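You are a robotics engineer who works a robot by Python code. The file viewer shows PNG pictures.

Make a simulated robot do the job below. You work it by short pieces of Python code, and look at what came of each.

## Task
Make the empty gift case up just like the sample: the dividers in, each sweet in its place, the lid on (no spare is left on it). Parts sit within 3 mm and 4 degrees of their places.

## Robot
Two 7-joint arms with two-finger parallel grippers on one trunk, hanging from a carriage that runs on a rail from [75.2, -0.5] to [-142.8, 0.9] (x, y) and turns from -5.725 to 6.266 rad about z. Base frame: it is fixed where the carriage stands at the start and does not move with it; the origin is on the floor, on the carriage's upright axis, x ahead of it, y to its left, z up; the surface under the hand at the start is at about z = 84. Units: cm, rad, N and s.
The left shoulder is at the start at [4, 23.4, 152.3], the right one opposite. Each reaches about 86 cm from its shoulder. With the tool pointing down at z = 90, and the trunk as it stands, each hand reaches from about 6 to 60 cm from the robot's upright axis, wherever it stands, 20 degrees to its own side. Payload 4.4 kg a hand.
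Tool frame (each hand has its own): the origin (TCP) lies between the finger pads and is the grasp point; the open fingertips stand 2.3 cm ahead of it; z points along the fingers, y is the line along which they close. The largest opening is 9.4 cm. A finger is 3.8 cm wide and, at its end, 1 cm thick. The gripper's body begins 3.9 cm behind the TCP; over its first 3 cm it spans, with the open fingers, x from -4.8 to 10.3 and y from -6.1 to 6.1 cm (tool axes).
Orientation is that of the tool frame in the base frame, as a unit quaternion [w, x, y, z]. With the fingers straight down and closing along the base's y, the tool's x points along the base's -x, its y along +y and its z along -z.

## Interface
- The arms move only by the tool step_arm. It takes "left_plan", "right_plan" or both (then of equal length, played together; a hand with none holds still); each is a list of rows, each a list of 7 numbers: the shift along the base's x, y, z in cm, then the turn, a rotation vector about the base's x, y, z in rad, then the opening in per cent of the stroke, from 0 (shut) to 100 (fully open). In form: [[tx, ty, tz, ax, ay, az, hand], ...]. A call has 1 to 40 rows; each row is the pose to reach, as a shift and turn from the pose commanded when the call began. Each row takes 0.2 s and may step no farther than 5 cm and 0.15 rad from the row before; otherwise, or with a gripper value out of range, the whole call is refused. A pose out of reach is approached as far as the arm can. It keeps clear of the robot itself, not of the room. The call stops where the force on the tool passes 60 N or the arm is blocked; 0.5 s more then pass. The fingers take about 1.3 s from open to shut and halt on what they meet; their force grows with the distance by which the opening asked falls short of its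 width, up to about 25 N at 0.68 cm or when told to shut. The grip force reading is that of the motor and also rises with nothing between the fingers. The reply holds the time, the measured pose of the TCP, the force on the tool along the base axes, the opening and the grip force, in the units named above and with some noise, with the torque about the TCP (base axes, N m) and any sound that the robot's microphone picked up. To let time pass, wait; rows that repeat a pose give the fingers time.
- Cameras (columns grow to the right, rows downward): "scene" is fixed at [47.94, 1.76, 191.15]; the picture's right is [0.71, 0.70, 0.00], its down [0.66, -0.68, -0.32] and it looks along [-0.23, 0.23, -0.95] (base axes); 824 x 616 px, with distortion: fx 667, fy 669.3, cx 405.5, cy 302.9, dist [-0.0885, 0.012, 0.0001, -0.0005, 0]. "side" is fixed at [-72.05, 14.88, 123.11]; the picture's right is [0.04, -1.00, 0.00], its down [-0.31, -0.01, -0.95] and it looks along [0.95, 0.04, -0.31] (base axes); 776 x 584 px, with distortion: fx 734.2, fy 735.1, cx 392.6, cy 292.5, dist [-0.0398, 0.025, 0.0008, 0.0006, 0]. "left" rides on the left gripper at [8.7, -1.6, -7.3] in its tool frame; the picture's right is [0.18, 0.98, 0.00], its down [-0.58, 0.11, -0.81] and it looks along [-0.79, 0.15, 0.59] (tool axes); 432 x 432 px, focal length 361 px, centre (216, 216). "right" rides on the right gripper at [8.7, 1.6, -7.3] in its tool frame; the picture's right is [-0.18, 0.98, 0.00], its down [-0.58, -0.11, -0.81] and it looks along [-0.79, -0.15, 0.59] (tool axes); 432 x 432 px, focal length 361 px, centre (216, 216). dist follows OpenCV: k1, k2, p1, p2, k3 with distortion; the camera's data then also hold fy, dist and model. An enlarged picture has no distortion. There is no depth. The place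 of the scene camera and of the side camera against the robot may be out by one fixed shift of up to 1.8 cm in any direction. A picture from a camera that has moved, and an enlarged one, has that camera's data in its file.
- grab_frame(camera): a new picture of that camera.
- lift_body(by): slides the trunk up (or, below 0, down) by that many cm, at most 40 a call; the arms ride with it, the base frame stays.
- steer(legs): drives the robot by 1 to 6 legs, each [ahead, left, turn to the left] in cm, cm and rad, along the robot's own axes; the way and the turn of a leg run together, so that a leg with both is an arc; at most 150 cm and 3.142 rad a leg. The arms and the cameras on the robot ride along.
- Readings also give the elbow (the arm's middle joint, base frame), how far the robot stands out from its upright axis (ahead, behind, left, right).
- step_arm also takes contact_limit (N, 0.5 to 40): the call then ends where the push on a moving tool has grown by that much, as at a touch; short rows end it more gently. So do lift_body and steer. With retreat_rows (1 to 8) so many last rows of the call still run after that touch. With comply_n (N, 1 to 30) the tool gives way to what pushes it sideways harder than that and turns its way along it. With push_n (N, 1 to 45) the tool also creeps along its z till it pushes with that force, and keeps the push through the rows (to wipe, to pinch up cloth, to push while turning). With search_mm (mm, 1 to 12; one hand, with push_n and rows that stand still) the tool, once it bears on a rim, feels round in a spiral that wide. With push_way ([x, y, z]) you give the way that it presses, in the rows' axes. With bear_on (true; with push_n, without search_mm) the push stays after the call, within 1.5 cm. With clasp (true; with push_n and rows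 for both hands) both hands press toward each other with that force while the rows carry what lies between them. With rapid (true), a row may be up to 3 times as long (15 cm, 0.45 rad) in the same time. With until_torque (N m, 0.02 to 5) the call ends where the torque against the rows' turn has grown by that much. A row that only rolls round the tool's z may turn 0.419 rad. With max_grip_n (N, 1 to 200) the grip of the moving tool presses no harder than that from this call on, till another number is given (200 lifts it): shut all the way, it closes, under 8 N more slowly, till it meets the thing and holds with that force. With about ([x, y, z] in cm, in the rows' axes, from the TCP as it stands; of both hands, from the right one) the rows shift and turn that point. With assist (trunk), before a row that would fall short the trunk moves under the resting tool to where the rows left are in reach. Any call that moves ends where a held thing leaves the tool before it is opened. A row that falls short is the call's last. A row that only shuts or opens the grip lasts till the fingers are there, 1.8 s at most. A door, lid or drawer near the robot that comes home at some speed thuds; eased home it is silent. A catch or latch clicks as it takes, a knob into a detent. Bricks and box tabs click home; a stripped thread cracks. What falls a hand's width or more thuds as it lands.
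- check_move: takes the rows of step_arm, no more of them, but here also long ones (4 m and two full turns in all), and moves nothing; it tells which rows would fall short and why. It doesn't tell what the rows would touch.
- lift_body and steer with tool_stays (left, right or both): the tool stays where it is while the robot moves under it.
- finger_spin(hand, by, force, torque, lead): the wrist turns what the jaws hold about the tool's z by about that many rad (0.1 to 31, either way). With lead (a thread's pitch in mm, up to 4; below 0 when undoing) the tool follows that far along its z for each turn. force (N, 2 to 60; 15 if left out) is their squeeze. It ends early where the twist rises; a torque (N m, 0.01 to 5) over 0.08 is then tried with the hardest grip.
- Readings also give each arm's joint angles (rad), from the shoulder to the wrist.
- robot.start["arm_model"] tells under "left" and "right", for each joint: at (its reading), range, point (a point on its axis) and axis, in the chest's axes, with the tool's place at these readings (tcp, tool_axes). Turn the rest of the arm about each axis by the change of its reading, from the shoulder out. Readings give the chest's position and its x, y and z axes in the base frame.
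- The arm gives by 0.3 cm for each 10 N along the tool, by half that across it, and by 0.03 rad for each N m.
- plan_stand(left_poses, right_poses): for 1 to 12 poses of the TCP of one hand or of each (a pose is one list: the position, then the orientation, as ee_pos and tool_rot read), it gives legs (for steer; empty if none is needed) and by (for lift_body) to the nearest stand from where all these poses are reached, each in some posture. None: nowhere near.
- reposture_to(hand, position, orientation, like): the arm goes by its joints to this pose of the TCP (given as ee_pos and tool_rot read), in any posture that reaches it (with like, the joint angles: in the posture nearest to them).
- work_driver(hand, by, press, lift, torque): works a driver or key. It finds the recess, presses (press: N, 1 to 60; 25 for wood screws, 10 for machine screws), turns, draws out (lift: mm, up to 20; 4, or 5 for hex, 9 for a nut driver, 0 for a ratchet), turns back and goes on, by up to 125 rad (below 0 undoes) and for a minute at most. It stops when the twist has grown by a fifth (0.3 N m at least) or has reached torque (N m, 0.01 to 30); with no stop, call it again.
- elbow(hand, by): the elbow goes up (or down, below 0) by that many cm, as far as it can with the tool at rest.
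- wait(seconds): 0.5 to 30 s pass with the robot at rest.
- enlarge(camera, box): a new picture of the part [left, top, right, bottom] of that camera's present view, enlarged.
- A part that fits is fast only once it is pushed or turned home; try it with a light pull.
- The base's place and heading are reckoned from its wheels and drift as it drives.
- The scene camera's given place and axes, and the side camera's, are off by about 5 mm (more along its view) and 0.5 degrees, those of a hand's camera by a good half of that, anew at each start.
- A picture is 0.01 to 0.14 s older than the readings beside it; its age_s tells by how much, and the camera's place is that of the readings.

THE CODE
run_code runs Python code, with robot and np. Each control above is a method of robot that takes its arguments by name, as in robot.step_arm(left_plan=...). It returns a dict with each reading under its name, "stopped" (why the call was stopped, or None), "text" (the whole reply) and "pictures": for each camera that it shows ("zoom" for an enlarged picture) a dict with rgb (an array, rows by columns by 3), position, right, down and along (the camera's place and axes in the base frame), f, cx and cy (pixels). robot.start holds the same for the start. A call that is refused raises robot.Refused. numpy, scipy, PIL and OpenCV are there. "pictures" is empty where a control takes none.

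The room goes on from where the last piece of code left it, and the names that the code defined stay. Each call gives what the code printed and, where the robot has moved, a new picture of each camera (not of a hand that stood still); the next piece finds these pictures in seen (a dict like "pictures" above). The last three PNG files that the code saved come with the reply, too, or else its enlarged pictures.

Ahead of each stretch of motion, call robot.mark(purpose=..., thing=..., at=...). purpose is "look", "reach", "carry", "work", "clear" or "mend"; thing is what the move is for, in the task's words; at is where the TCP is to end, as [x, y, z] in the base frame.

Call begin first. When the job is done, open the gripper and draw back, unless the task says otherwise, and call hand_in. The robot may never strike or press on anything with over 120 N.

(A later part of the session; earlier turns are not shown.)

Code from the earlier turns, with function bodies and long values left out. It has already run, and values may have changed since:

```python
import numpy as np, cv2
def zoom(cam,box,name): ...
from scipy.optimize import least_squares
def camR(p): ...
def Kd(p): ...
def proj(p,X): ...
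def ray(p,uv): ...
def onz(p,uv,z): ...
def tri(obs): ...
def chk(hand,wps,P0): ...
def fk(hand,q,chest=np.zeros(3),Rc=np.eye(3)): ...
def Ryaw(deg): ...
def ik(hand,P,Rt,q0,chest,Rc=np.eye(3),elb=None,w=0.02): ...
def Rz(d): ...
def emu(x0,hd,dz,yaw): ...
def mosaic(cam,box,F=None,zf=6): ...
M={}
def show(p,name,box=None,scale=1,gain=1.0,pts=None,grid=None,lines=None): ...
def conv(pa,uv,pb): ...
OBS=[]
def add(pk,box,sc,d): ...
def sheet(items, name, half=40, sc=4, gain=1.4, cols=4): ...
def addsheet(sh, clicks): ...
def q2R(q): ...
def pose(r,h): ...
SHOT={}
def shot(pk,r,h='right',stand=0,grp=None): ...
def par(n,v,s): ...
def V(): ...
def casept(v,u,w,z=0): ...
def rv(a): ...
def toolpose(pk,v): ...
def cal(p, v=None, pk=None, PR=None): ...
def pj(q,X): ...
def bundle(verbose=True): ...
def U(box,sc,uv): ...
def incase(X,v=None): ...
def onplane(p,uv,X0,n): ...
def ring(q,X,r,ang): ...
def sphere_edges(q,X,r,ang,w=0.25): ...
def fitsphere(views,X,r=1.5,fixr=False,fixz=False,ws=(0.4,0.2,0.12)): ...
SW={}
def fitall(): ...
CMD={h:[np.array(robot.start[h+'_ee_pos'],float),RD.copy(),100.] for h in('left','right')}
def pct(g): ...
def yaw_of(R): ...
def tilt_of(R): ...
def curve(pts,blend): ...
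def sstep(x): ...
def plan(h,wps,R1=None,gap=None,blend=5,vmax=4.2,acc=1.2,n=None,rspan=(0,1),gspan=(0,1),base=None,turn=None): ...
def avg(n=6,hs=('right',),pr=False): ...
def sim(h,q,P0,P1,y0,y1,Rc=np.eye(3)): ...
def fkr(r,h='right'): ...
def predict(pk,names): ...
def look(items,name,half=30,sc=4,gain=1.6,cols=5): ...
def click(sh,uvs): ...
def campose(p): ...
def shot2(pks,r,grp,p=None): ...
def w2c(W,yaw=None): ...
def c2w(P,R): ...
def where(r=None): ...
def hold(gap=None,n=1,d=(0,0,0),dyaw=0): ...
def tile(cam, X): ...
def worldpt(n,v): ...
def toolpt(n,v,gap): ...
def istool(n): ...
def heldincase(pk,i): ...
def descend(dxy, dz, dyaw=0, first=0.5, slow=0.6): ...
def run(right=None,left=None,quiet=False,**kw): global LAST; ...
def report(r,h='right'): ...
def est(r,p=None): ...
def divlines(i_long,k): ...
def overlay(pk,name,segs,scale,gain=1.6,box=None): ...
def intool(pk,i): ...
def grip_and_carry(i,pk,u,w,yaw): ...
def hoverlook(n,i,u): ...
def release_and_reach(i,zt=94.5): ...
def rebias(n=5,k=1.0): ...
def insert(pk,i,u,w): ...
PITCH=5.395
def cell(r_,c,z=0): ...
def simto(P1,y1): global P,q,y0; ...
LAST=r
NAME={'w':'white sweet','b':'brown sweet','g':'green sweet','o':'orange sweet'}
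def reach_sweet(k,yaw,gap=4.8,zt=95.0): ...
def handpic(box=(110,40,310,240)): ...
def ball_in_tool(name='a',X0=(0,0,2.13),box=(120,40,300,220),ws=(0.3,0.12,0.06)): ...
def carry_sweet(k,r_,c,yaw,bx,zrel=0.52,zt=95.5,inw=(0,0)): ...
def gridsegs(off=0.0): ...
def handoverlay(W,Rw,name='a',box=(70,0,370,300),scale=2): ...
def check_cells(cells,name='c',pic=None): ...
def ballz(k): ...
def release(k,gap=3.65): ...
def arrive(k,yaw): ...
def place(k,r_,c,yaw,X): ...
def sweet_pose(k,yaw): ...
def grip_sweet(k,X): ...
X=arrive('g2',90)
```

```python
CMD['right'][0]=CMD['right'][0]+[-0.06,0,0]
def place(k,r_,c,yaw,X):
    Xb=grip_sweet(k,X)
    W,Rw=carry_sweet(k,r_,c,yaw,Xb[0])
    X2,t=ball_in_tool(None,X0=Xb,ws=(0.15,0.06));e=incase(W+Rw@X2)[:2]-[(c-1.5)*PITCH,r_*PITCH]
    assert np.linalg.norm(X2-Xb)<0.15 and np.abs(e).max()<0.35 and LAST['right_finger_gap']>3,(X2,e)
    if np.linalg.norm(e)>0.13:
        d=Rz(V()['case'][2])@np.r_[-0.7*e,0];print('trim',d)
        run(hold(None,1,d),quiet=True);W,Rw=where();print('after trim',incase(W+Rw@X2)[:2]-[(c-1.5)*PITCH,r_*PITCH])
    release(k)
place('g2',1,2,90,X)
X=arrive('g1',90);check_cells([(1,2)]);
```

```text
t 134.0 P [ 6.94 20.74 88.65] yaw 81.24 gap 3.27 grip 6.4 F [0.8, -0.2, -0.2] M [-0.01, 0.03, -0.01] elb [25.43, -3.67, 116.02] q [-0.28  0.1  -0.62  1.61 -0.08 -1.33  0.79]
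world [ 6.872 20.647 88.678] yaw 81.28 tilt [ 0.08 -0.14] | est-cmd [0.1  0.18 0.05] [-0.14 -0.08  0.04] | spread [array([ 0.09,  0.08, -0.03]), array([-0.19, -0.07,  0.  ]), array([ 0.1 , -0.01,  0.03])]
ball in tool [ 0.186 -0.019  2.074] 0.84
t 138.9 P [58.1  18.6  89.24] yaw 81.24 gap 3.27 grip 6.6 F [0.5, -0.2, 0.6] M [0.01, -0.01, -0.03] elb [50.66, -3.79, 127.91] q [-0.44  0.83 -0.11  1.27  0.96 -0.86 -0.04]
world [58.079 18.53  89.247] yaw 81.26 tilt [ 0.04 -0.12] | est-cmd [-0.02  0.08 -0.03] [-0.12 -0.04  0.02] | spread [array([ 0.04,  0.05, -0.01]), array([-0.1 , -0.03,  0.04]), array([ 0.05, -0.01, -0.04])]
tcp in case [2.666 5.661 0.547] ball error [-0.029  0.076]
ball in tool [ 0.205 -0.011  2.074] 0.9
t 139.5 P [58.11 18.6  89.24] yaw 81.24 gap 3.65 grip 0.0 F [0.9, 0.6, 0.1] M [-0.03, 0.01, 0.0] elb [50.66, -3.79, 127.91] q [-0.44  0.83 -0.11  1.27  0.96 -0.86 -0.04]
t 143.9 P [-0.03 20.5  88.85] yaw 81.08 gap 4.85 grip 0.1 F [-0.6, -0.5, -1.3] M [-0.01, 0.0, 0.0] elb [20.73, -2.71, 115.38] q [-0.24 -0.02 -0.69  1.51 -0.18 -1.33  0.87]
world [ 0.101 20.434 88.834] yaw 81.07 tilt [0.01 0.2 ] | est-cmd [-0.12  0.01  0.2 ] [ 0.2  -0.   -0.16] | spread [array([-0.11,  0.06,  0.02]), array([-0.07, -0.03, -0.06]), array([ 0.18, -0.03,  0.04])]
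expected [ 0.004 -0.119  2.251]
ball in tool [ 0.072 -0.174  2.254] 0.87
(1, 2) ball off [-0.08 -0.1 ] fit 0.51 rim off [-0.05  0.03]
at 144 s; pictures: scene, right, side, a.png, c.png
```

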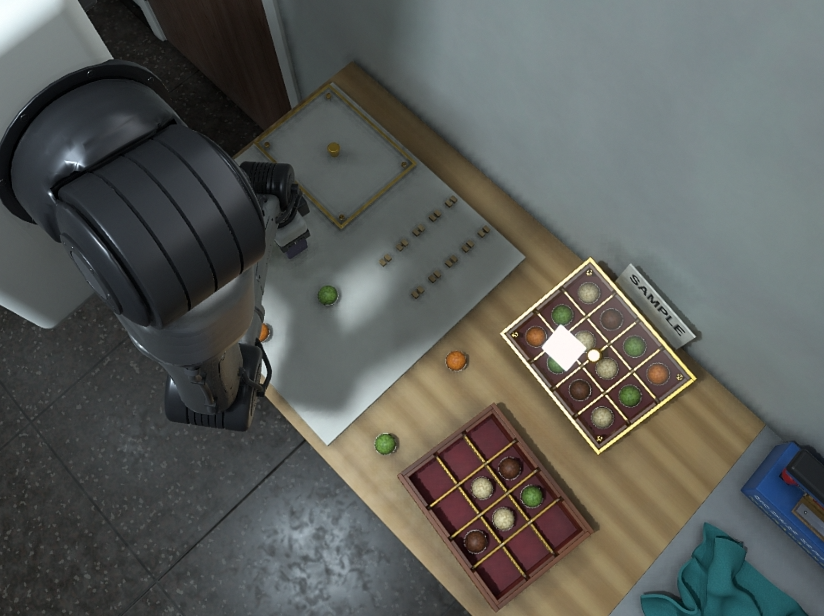

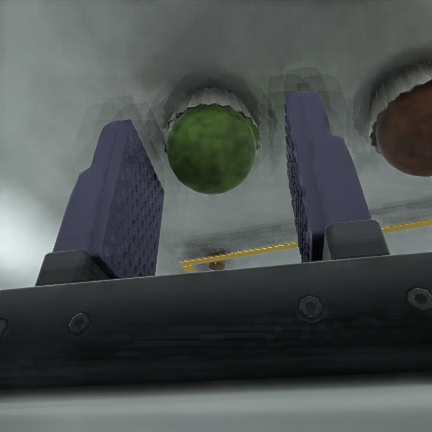

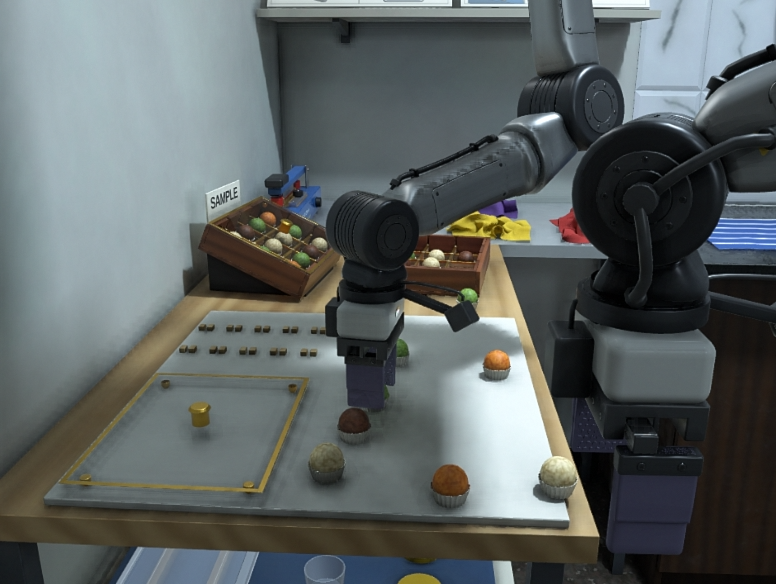

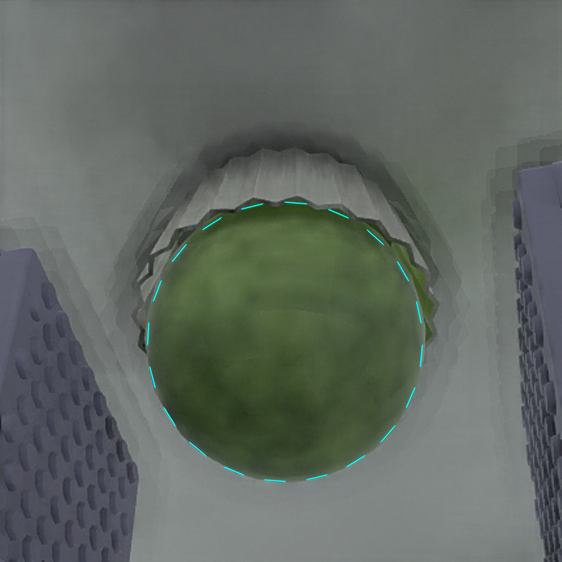

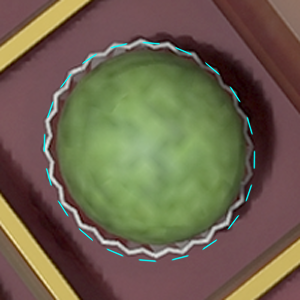

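```python
place('g1',-1,1,90,X)
X=arrive('o3',90);check_cells([(-1,1)]);
```

```text
t 146.2 P [ 0.09 20.61 88.59] yaw 81.08 gap 3.21 grip 5.5 F [0.1, 0.4, -0.3] M [0.02, 0.01, 0.0] elb [20.51, -2.66, 115.63] q [-0.24 -0.02 -0.69  1.5  -0.18 -1.33  0.87]
world [ 0.103 20.538 88.617] yaw 81.07 tilt [-0.08  0.25] | est-cmd [-0.11  0.12  0.17] [ 0.25  0.08 -0.16] | spread [array([ 0.01,  0.06, -0.03]), array([-0.18, -0.1 ,  0.02]), array([0.17, 0.04, 0.01])]
ball in tool [0.226 0.007 1.952] 0.94
t 151.1 P [51.12  8.82 89.18] yaw 81.08 gap 3.22 grip 5.7 F [-0.5, -0.2, -0.4] M [-0.01, -0.01, -0.04] elb [51.96, -9.59, 132.28] q [-0.73  0.88 -0.21  1.54  0.76 -0.67  0.33]
world [51.156  8.675 89.228] yaw 81.00 tilt [ 0.17 -0.1 ] | est-cmd [ 0.03  0.03 -0.05] [-0.1  -0.17 -0.23] | spread [array([-0.02,  0.12, -0.05]), array([-0.04, -0.06, -0.04]), array([ 0.05, -0.06,  0.09])]
tcp in case [-2.674 -5.135  0.528] ball error [0.029 0.032]
ball in tool [0.225 0.007 1.952] 0.8
t 151.6 P [51.11  8.83 89.17] yaw 81.08 gap 3.6 grip 0.0 F [-1.0, -0.1, 0.2] M [0.0, -0.01, 0.01] elb [52.16, -9.55, 132.3] q [-0.73  0.88 -0.21  1.54  0.76 -0.67  0.33]
t 154.5 P [35.03 25.72 87.62] yaw 81.08 gap 4.81 grip 0.1 F [0.0, -0.5, 0.2] M [-0.02, 0.0, -0.02] elb [43.72, -0.63, 121.16] q [-0.24  0.6  -0.41  1.55  0.48 -1.1   0.52]
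world [35.058 25.706 87.656] yaw 81.08 tilt [-0.08  0.08] | est-cmd [-0.08  0.07 -0.05] [ 0.08  0.08 -0.15] | spread [array([-0.  , -0.  , -0.04]), array([ 0.02,  0.06, -0.  ]), array([-0.02, -0.06,  0.04])]
expected [ 0.058 -0.091  2.012]
ball in tool [ 0.117 -0.048  1.996] 0.99
(-1, 1) ball off [-0.02 -0.06] fit 0.57 rim off [-0.03  0.13]
at 154 s; pictures: scene, right, side, a.png, c.png
```

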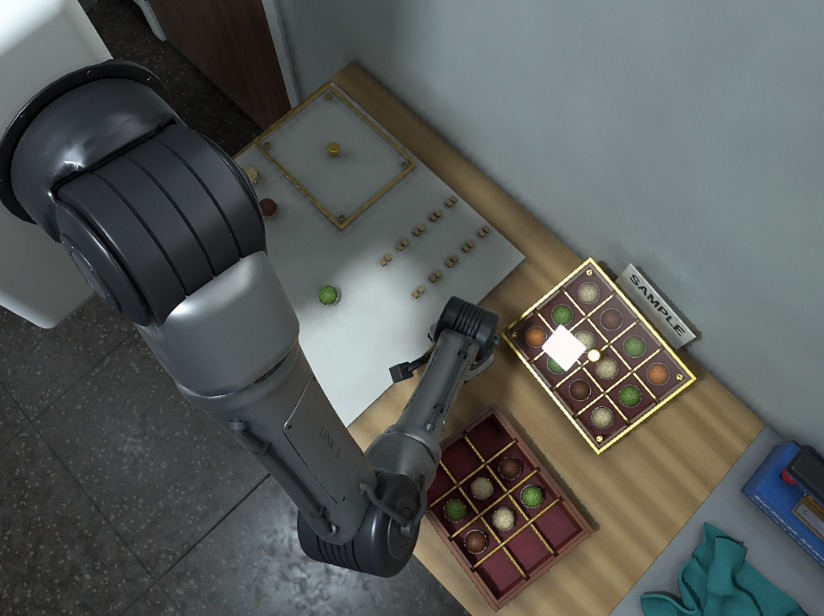

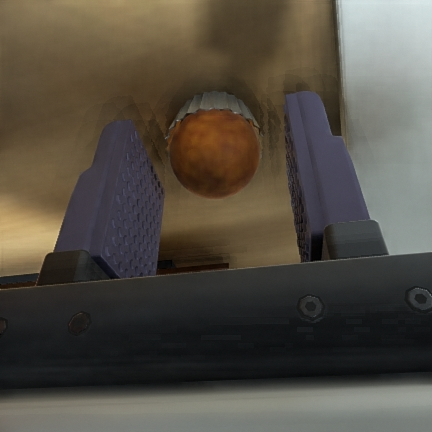

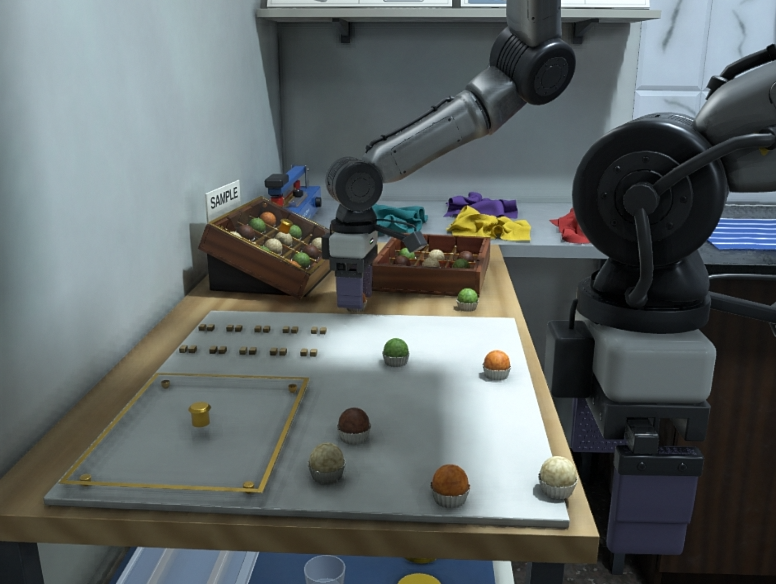

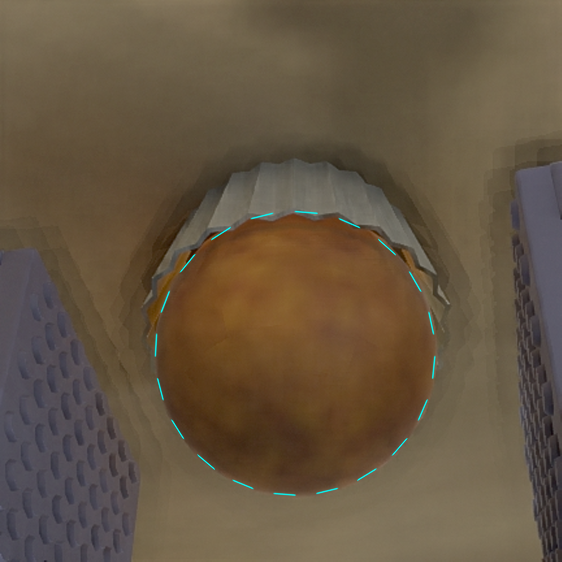

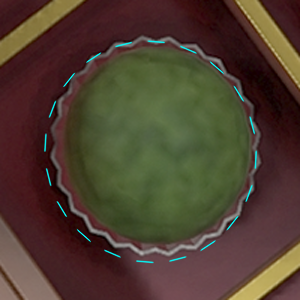

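```python
Xb=grip_sweet('o3',X)
W,Rw=carry_sweet('o3',1,3,90,Xb[0],zrel=2.9,zt=96,inw=(-0.14,0))
M['rh15']=mosaic('right',[0,0,432,280],zf=3);shot2(['rh15'],LAST,'r15')
show(M['rh15'],'a',None,0.9,1.6)
sh=look([('rh15',['Kf1-','Kf1+','Ifp','Cfp','Kp2-','Kp2+','tMn','tPn'])],'b',half=40,sc=3)
```

```text
t 156.0 P [35.13 25.75 87.62] yaw 81.08 gap 3.29 grip 6.7 F [-0.4, 0.4, 0.1] M [-0.05, 0.02, 0.05] elb [43.77, -0.48, 121.02] q [-0.24  0.6  -0.41  1.55  0.48 -1.1   0.52]
world [35.112 25.729 87.697] yaw 81.11 tilt [-0.05  0.1 ] | est-cmd [-0.02  0.09 -0.01] [ 0.1   0.05 -0.12] | spread [array([ 0.04,  0.  , -0.08]), array([0.03, 0.08, 0.03]), array([-0.07, -0.09,  0.05])]
ball in tool [ 0.149 -0.004  2.043] 0.9
t 159.7 P [63.23 17.61 91.67] yaw 81.08 gap 3.31 grip 6.6 F [-0.1, -0.4, 0.4] M [0.0, 0.02, 0.0] elb [53.89, -2.95, 131.62] q [-0.46  0.96 -0.15  1.2   1.17 -0.8  -0.15]
world [63.323 17.564 91.621] yaw 81.08 tilt [-0.09  0.06] | est-cmd [ 0.04 -0.05  0.02] [ 0.06  0.09 -0.16] | spread [array([-0.07,  0.02,  0.05]), array([-0.05, -0.01, -0.04]), array([ 0.12, -0.02, -0.01])]
tcp in case [7.996 5.504 2.921] ball error [-0.1   -0.038]
rh15 Kf1- [122. 120.]; rh15 Kf1+ [360. 121.]; rh15 Ifp [600. 121.]; rh15 Cfp [842. 120.]; rh15 Kp2- [1082.  120.]; rh15 Kp2+ [120. 361.]; rh15 tMn [360. 360.]; rh15 tPn [600. 362.];
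at 160 s; pictures: scene, right, side, a.png, b.png
```

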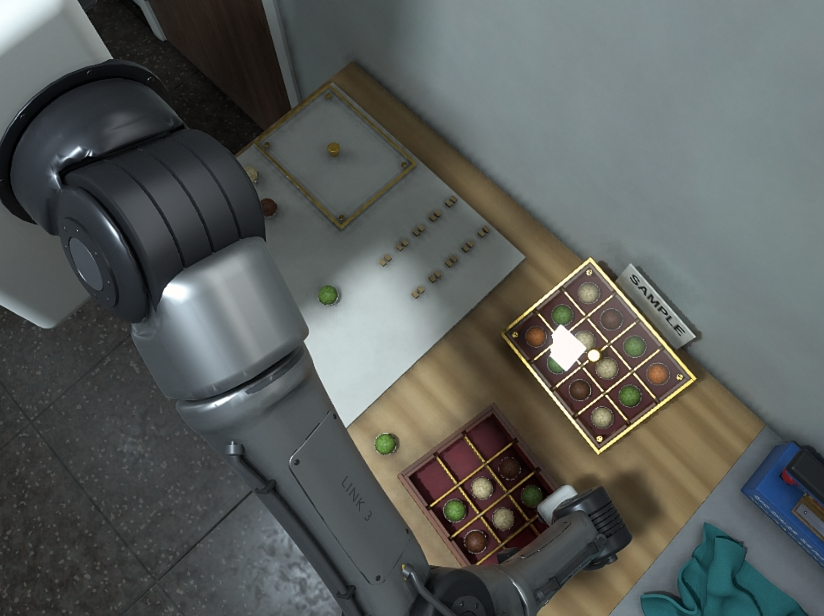

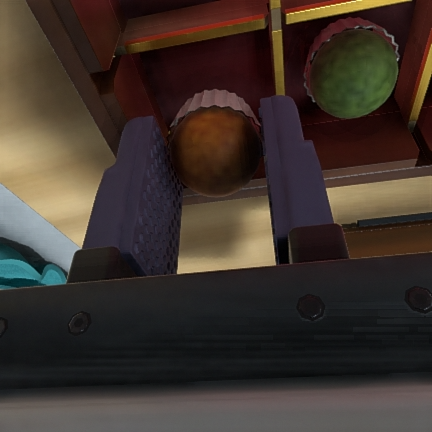

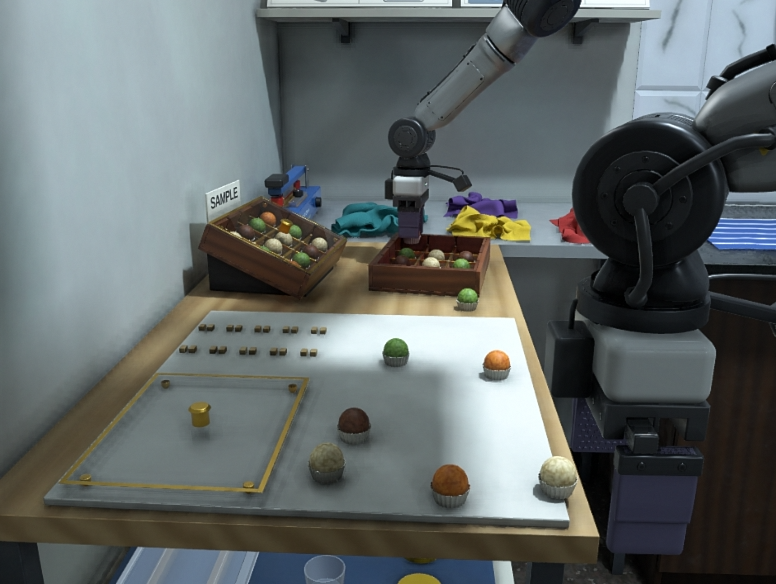

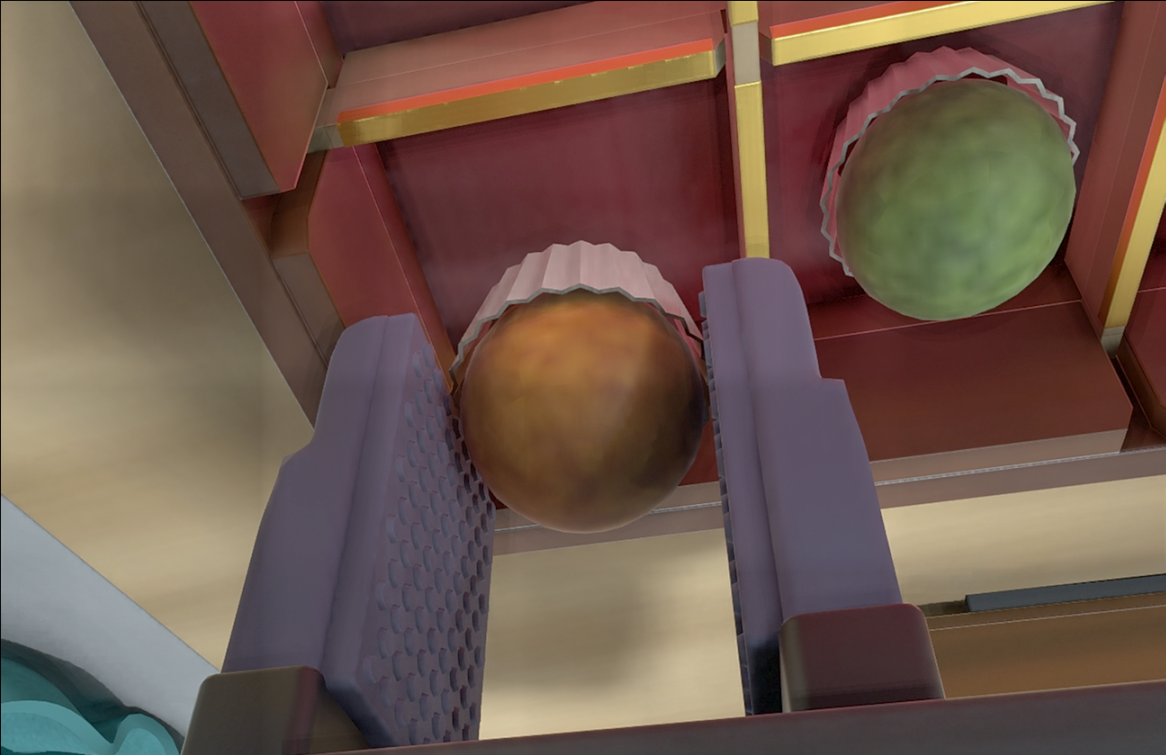

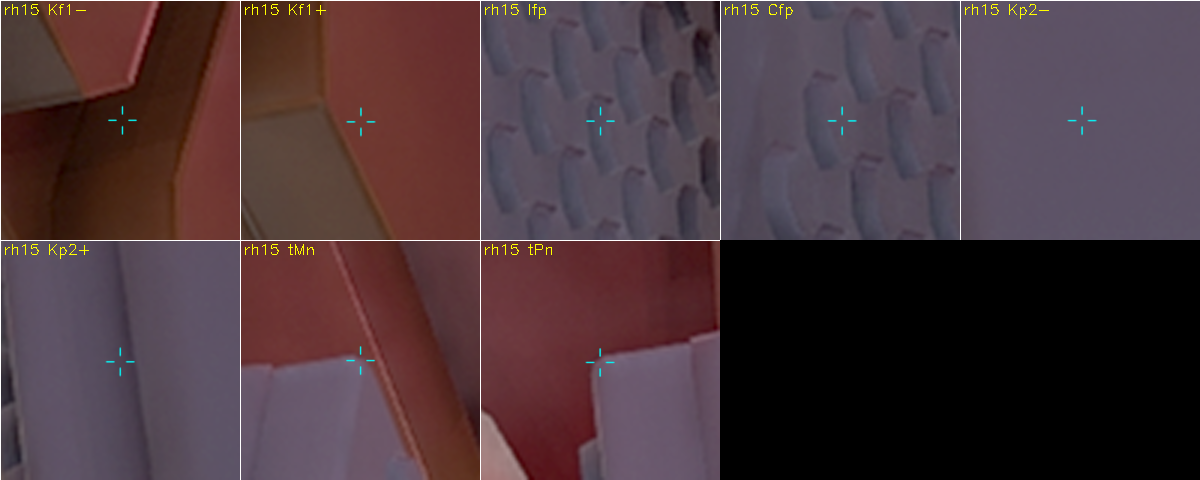

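```python
M['sc15a']=tile('scene',casept(V(),-8,0,0));M['sd15']=mosaic('side',[365,205,495,300],zf=6);shot2(['sd15'],LAST,'r15')
sh2=look([('sc15a',['Cnp','Inp','Inm','Kn0-','Kn1+']),('sd15',['Cnp','Cnm','Cfm','Ifm','hPn','hPf'])],'b',half=30,sc=4)
handoverlay(W,Rw,'a',box=(60,0,340,280),scale=2.2)
```

```text
sc15a Inp [120. 120.]; sc15a Inm [363. 121.]; sc15a Kn0- [601. 122.]; sc15a Kn1+ [843. 120.]; sd15 Cnp [1080.  122.]; sd15 Cnm [123. 361.]; sd15 Cfm [362. 361.]; sd15 Ifm [602. 361.]; sd15 hPn [842. 360.]; sd15 hPf [1082.  361.];
at 160 s; pictures: b.png, a.png
```

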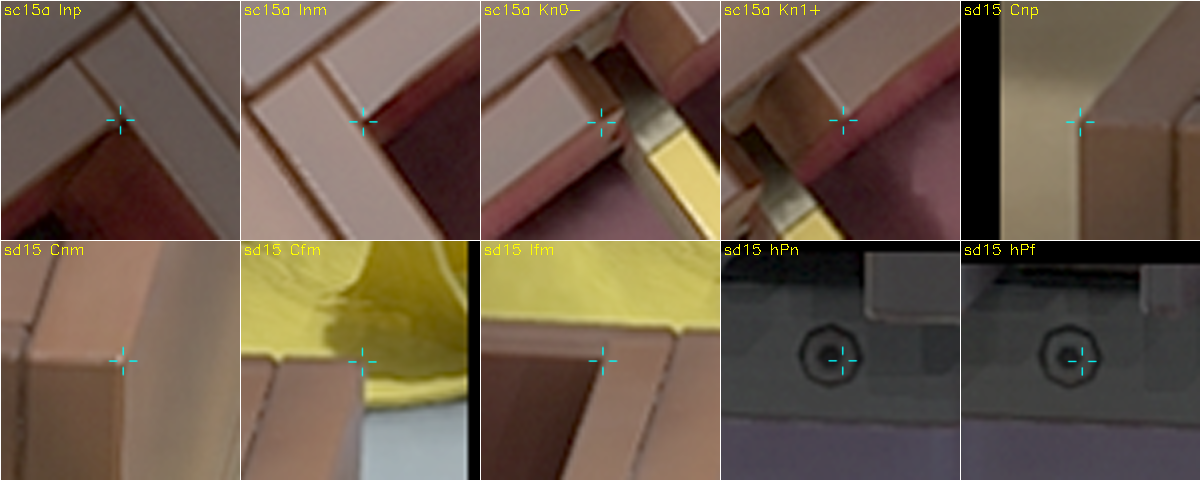

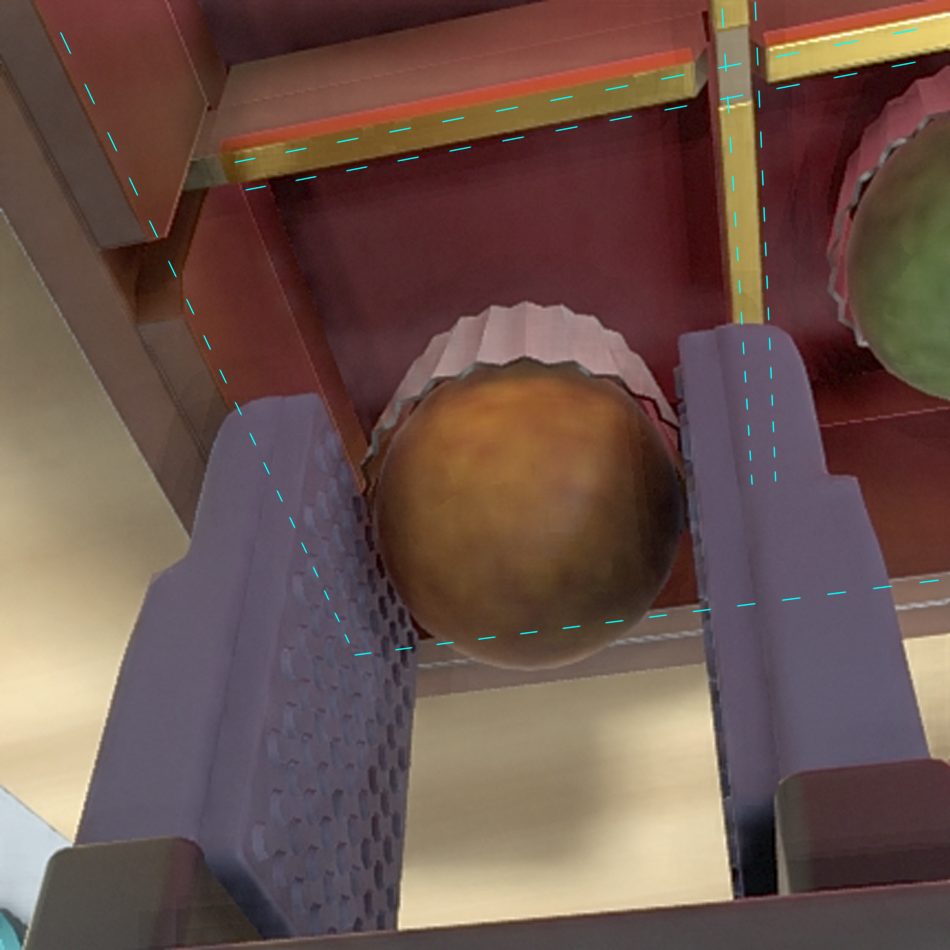

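```python
click(sh,[(87,96),(325,105)]);click(sh2,[(830,355),(1070,355)])
def handfix(grp,sig=0.12):
    # refit only this shot's tool position from its clicked points
    v=V();k='e_'+grp;v[k]=np.zeros(6);ob=[o for o in OBS if o[0] in SHOT and SHOT[o[0]]['grp']==grp]
    sg=np.array([sig,sig,0.06,.0015,.0015,.002])
    def f(x):
        v[k]=x;out=[]
        for pk,n,uv in ob:
            q=cal(M[pk],v,pk);tp=toolpose(pk,v)
            X=tp[0]+tp[1]@toolpt(n,v,SHOT[pk]['gap']) if istool(n) else worldpt(n,v)
            out+=list((pj(q,X)-uv)*((X-q['position'])@q['along'])/q['f']/0.02)
        return np.r_[out,x/sg]
    s=least_squares(f,np.zeros(6),x_scale=sg);v[k]=s.x;print('fix',s.x.round(3),'res',np.abs(s.fun[:-6]).max()*0.02)
    return toolpose(ob[0][0],v)
def corner_down(k,grp,r_,c,Xb,inw=0.13):
    W,Rw=handfix(grp);b=incase(W+Rw@Xb);tz=incase(W)[2]
    tgt=np.array([(c-1.5)*PITCH-np.sign(c-1.5)*inw,r_*PITCH]);e=tgt-b[:2];print('ball',b,'corr',e,'tcp z',tz)
    assert np.linalg.norm(e)<0.35
    d=Rz(V()['case'][2])@np.r_[0.85*e,0];dz=tz-0.58
    robot.mark(purpose='carry',thing=NAME[k[0]],at=(CMD['right'][0]+d-[0,0,dz]).tolist())
    r=run(descend(d,dz,0,first=0.5,slow=0.5),contact_limit=3);W,Rw=where();print('tcp',incase(W));return W,Rw
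W,Rw=corner_down('o3','r15',1,3,Xb)
M['rh16']=mosaic('right',[0,0,288,200],zf=3);shot2(['rh16'],LAST,'r16')
show(M['rh16'],'a',None,1,1.6)
sh=look([('rh16',['Kf1-','Kf1+'])],'b',half=40,sc=3)
```

```text
fix [-0.095  0.086  0.055 -0.     0.    -0.   ] res 0.014304074018951424
ball [7.888 5.427 0.932] corr [ 0.075 -0.032] tcp z 2.975793363655001
t 161.4 P [63.35 17.73 89.19] yaw 81.08 gap 3.31 grip 6.5 F [0.0, 0.1, 0.1] M [0.01, -0.02, 0.0] elb [52.4, -1.77, 129.18] q [-0.38  0.9  -0.18  1.09  1.17 -0.78 -0.23]
world [63.396 17.675 89.205] yaw 81.09 tilt [-0.09  0.11] | est-cmd [0.05 0.1  0.  ] [ 0.11  0.09 -0.15] | spread [array([-0.02,  0.03, -0.01]), array([0.  , 0.02, 0.  ]), array([ 0.02, -0.05,  0.01])]
tcp [8.051 5.625 0.505]
rh16 Kf1- [122. 120.]; rh16 Kf1+ [360. 122.];
at 161 s; pictures: scene, right, side, a.png, b.png
```

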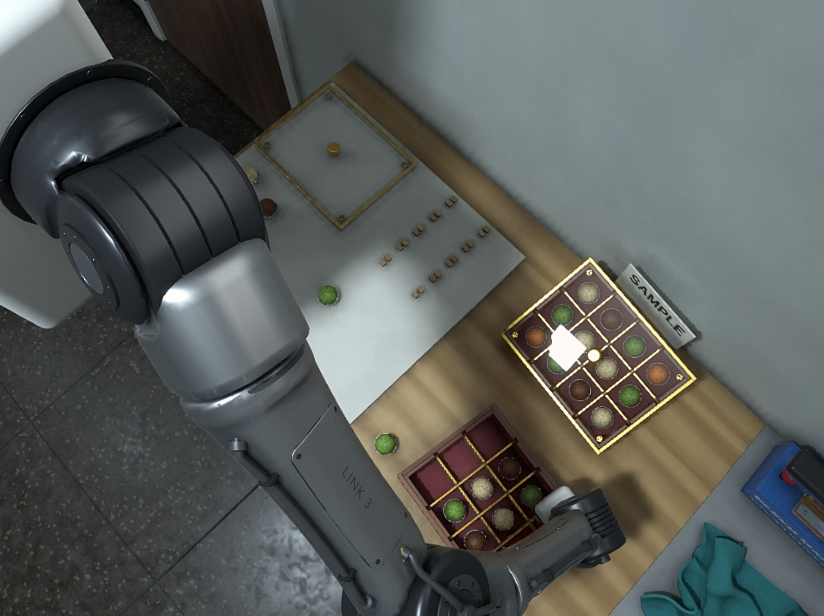

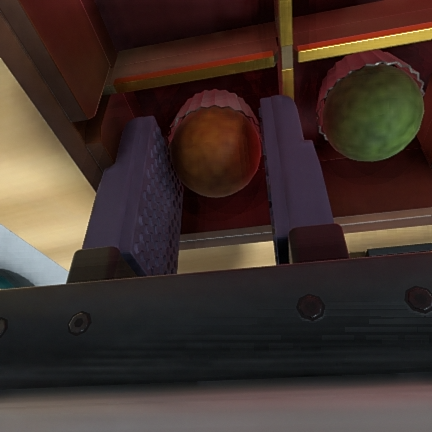

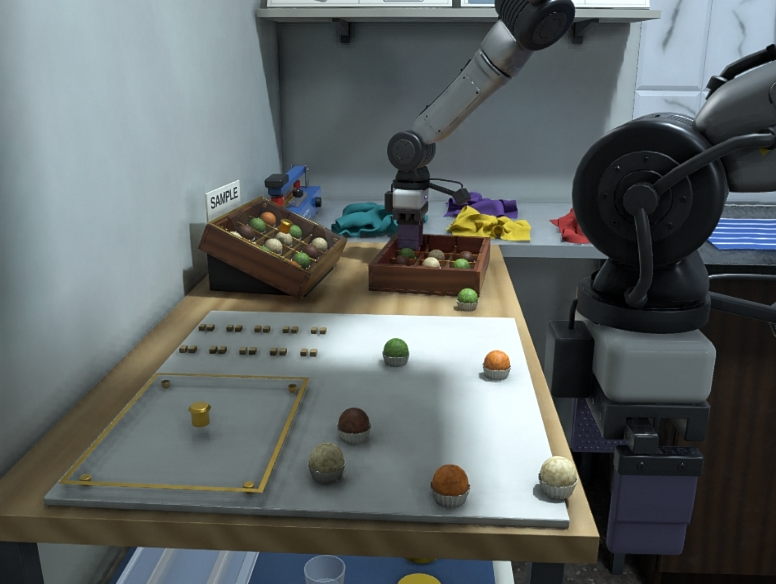

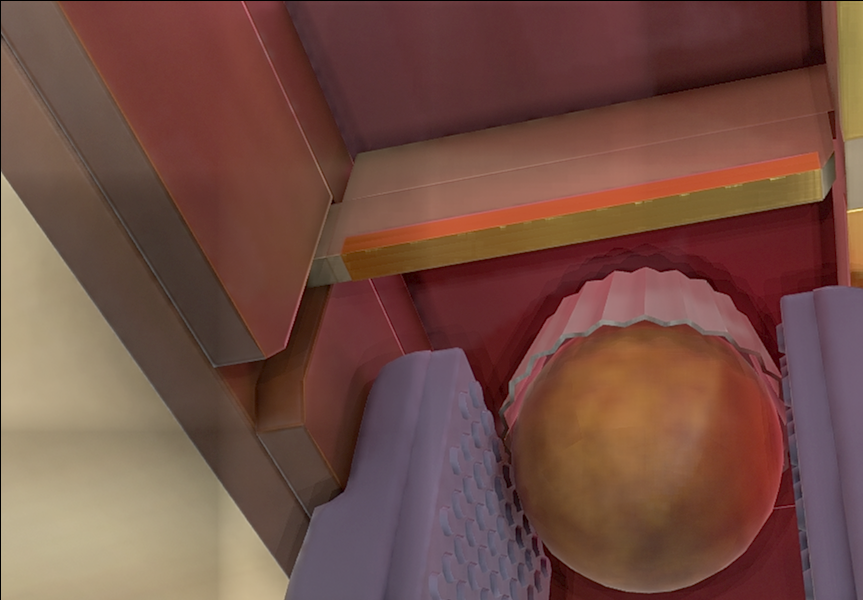

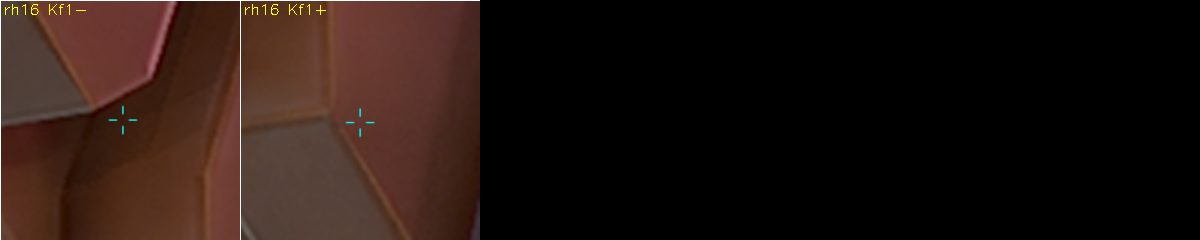

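```python
click(sh,[(93,109),(331,116)])
W,Rw=handfix('r16');b=incase(W+Rw@Xb);e=b[:2]-[1.5*PITCH,PITCH];print('ball err',e,'tcp',incase(W))
assert np.linalg.norm(e)<0.22
release('o3',3.63)
```

```text
fix [-0.061  0.059 -0.004 -0.     0.     0.   ] res 0.005251218925777701
ball err [-0.111  0.133] tcp [7.982 5.674 0.501]
t 162.2 P [63.29 17.77 89.18] yaw 81.08 gap 3.59 grip 0.0 F [0.6, 0.6, 0.6] M [-0.07, -0.01, 0.01] elb [52.4, -1.77, 129.18] q [-0.38  0.9  -0.18  1.09  1.17 -0.78 -0.22]
at 162 s; pictures: scene, right, side
```

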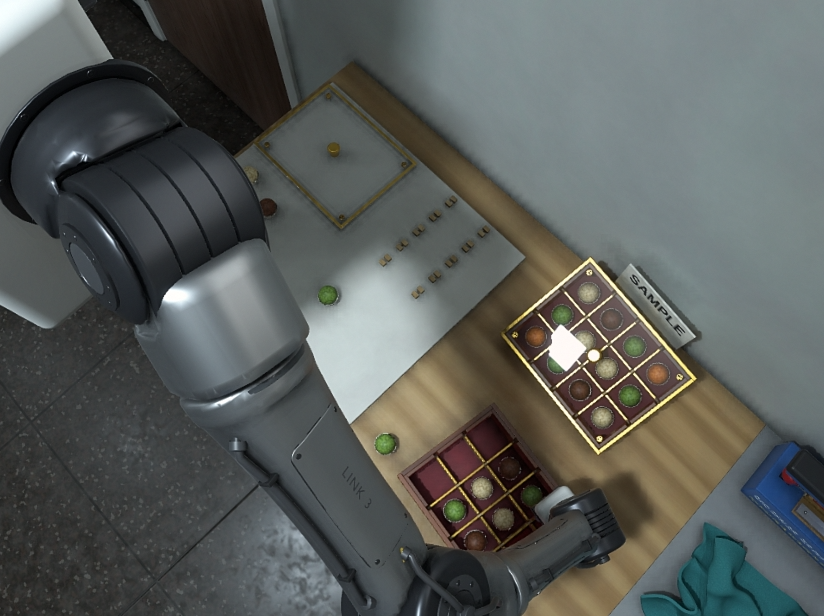

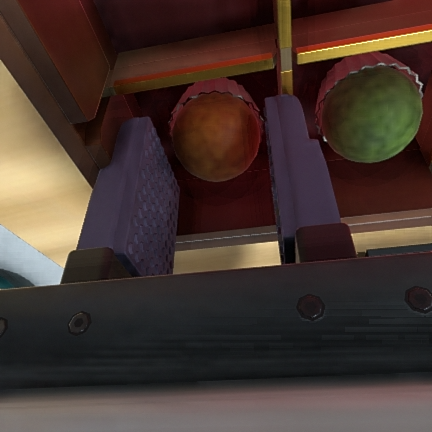

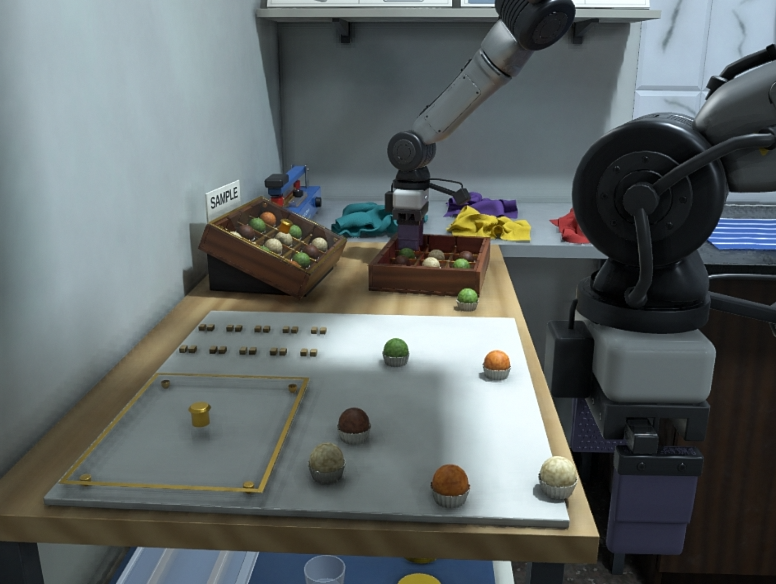

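```python
def reach_sweet(k,yaw,gap=4.8,zt=95.0,lean=0):
    Pg,Rg=sweet_pose(k,yaw);P0=CMD['right'][0];d=Rz(V()['case'][2])@[lean,0,0]
    robot.mark(purpose='reach',thing=NAME[k[0]],at=Pg.tolist())
    wps=[[P0[0]+d[0],P0[1]+d[1],zt+0.7],[Pg[0],Pg[1],zt],Pg];L=curve([P0]+wps,[(3.2,6),(6,3)])[1][-1]
    rows=plan('right',wps,Rg,gap=gap,blend=[(3.2,6),(6,3)],vmax=4.4,acc=0.9,rspan=(4/L,1-3/L),gspan=(5/L,5/L+0.15))
    r=run(rows);assert not r['stopped']
    return where()
def arrive(k,yaw,lean=0):
    W,Rw=reach_sweet(k,yaw,lean=lean);print('expected',Rw.T@(SW[k]-W))
    X,t=ball_in_tool(X0=(0,0,W[2]-ballz(k)));return X
X=arrive('o2',90,-0.4);check_cells([(1,3),(-1,1),(1,2)]);
```

```text
t 166.4 P [ 9.12  6.27 88.72] yaw 81.08 gap 4.78 grip 0.1 F [-0.3, -0.4, -0.7] M [-0.01, 0.01, -0.02] elb [27.44, -15.53, 120.82] q [-0.62  0.16 -0.6   1.76 -0.24 -1.16  0.83]
world [ 9.245  6.168 88.744] yaw 81.06 tilt [-0.05 -0.21] | est-cmd [0.07 0.   0.11] [-0.21  0.05 -0.18] | spread [array([-0.11,  0.09, -0.02]), array([ 0.04, -0.04, -0.01]), array([ 0.07, -0.05,  0.03])]
expected [0.006 0.073 2.145]
ball in tool [0.137 0.082 2.164] 0.99
(1, 3) ball off [-0.21 -0.13] fit 0.52 rim off [-0.19 -0.01]
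(-1, 1) ball off [-0.11  0.12] fit 0.82 rim off [-0.03  0.13]
(1, 2) ball off [-0.07 -0.1 ] fit 0.47 rim off [-0.05  0.03]
at 166 s; pictures: scene, right, side, a.png, c.png
```

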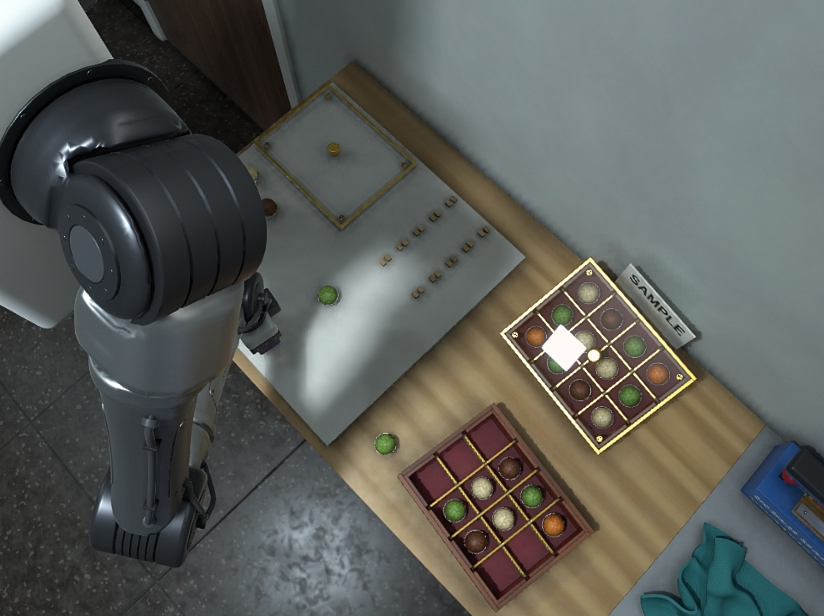

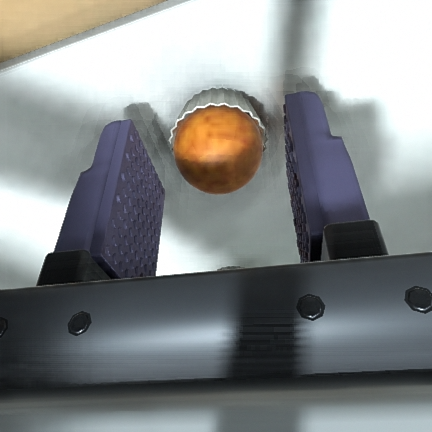

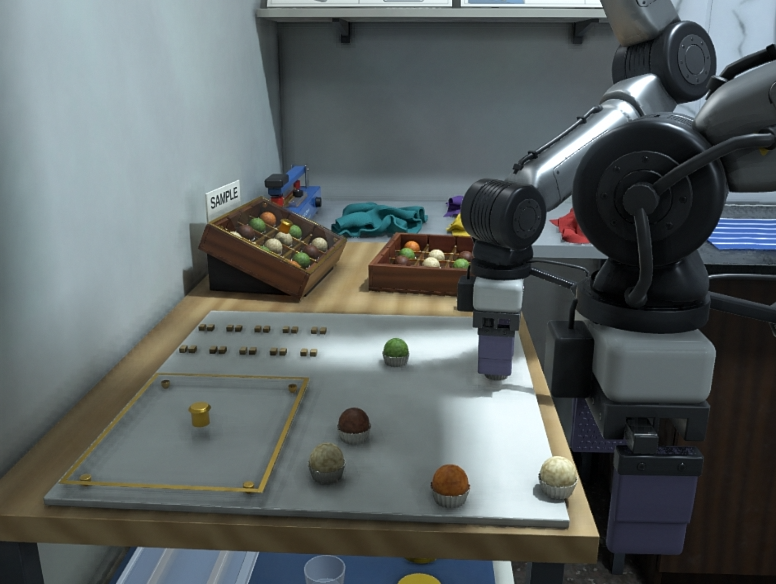

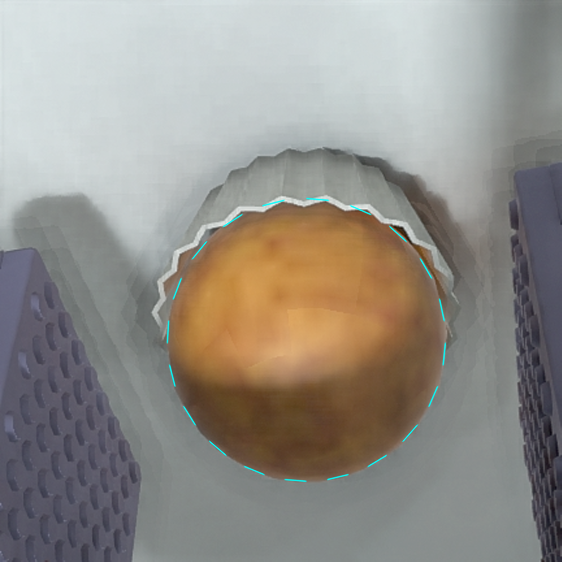

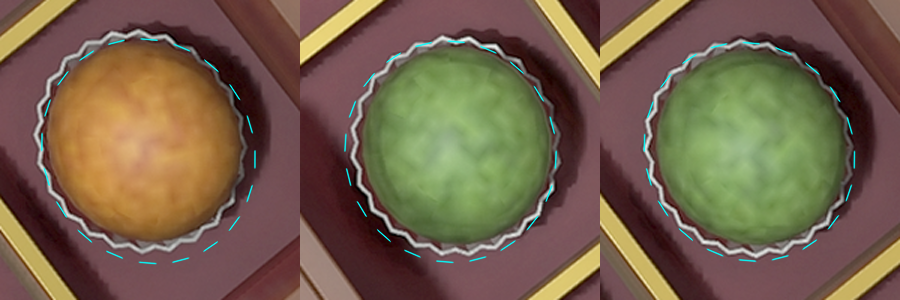

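```python
Xb=grip_sweet('o2',X)
W,Rw=carry_sweet('o2',-1,0,90,Xb[0],zrel=2.9,zt=96,inw=(0.11,0))
def cornerlook(n,names,side=True):
    ks=['rh%d'%n];M[ks[0]]=mosaic('right',[0,0,432,280],zf=3);it=[(ks[0],names)]
    if side:
        ks.append('sd%d'%n);M[ks[1]]=tile('side',c2w(*CMD['right'][:2])[0]+[0,0,2]);it.append((ks[1],['hPn','hPf']))
    shot2(ks,LAST,'r%d'%n)
    return look(it,'b',half=40,sc=3)
sh=cornerlook(17,['Km0-','Km0+','Inm','Cnm','Kn0-','Kn0+','Kn1-','Kn1+'])
```

```text
t 168.2 P [ 9.18  6.23 88.63] yaw 81.08 gap 3.25 grip 5.9 F [-0.3, 0.0, 0.6] M [0.01, 0.01, 0.03] elb [27.85, -15.67, 120.6] q [-0.62  0.16 -0.6   1.75 -0.24 -1.16  0.83]
world [ 9.261  6.201 88.599] yaw 81.06 tilt [-0.11 -0.16] | est-cmd [0.09 0.03 0.06] [-0.16  0.11 -0.17] | spread [array([-0.06,  0.02,  0.03]), array([-0.01, -0.06, -0.02]), array([ 0.07,  0.04, -0.01])]
ball in tool [0.169 0.002 1.988] 0.92
t 172.2 P [45.94  9.64 91.59] yaw 81.08 gap 3.25 grip 5.7 F [-0.3, -0.8, -0.2] M [0.03, 0.0, -0.01] elb [51.33, -11.16, 132.36] q [-0.77  0.85 -0.18  1.73  0.61 -0.8   0.49]
world [45.997  9.545 91.595] yaw 81.09 tilt [-0.17 -0.18] | est-cmd [ 0.1   0.15 -0.  ] [-0.18  0.17 -0.15] | spread [array([-0.04,  0.08, -0.01]), array([-0.07, -0.01, -0.04]), array([ 0.1 , -0.07,  0.04])]
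tcp in case [-7.906 -5.061  2.896] ball error [0.181 0.158]
rh17 Km0- [122. 120.]; rh17 Km0+ [360. 120.]; rh17 Inm [602. 120.]; rh17 Kn0- [842. 122.]; rh17 Kn0+ [1082.  121.]; rh17 Kn1- [120. 362.]; rh17 Kn1+ [362. 362.]; sd17 hPn [601. 362.]; sd17 hPf [840. 361.];
at 172 s; pictures: scene, right, side, b.png
```

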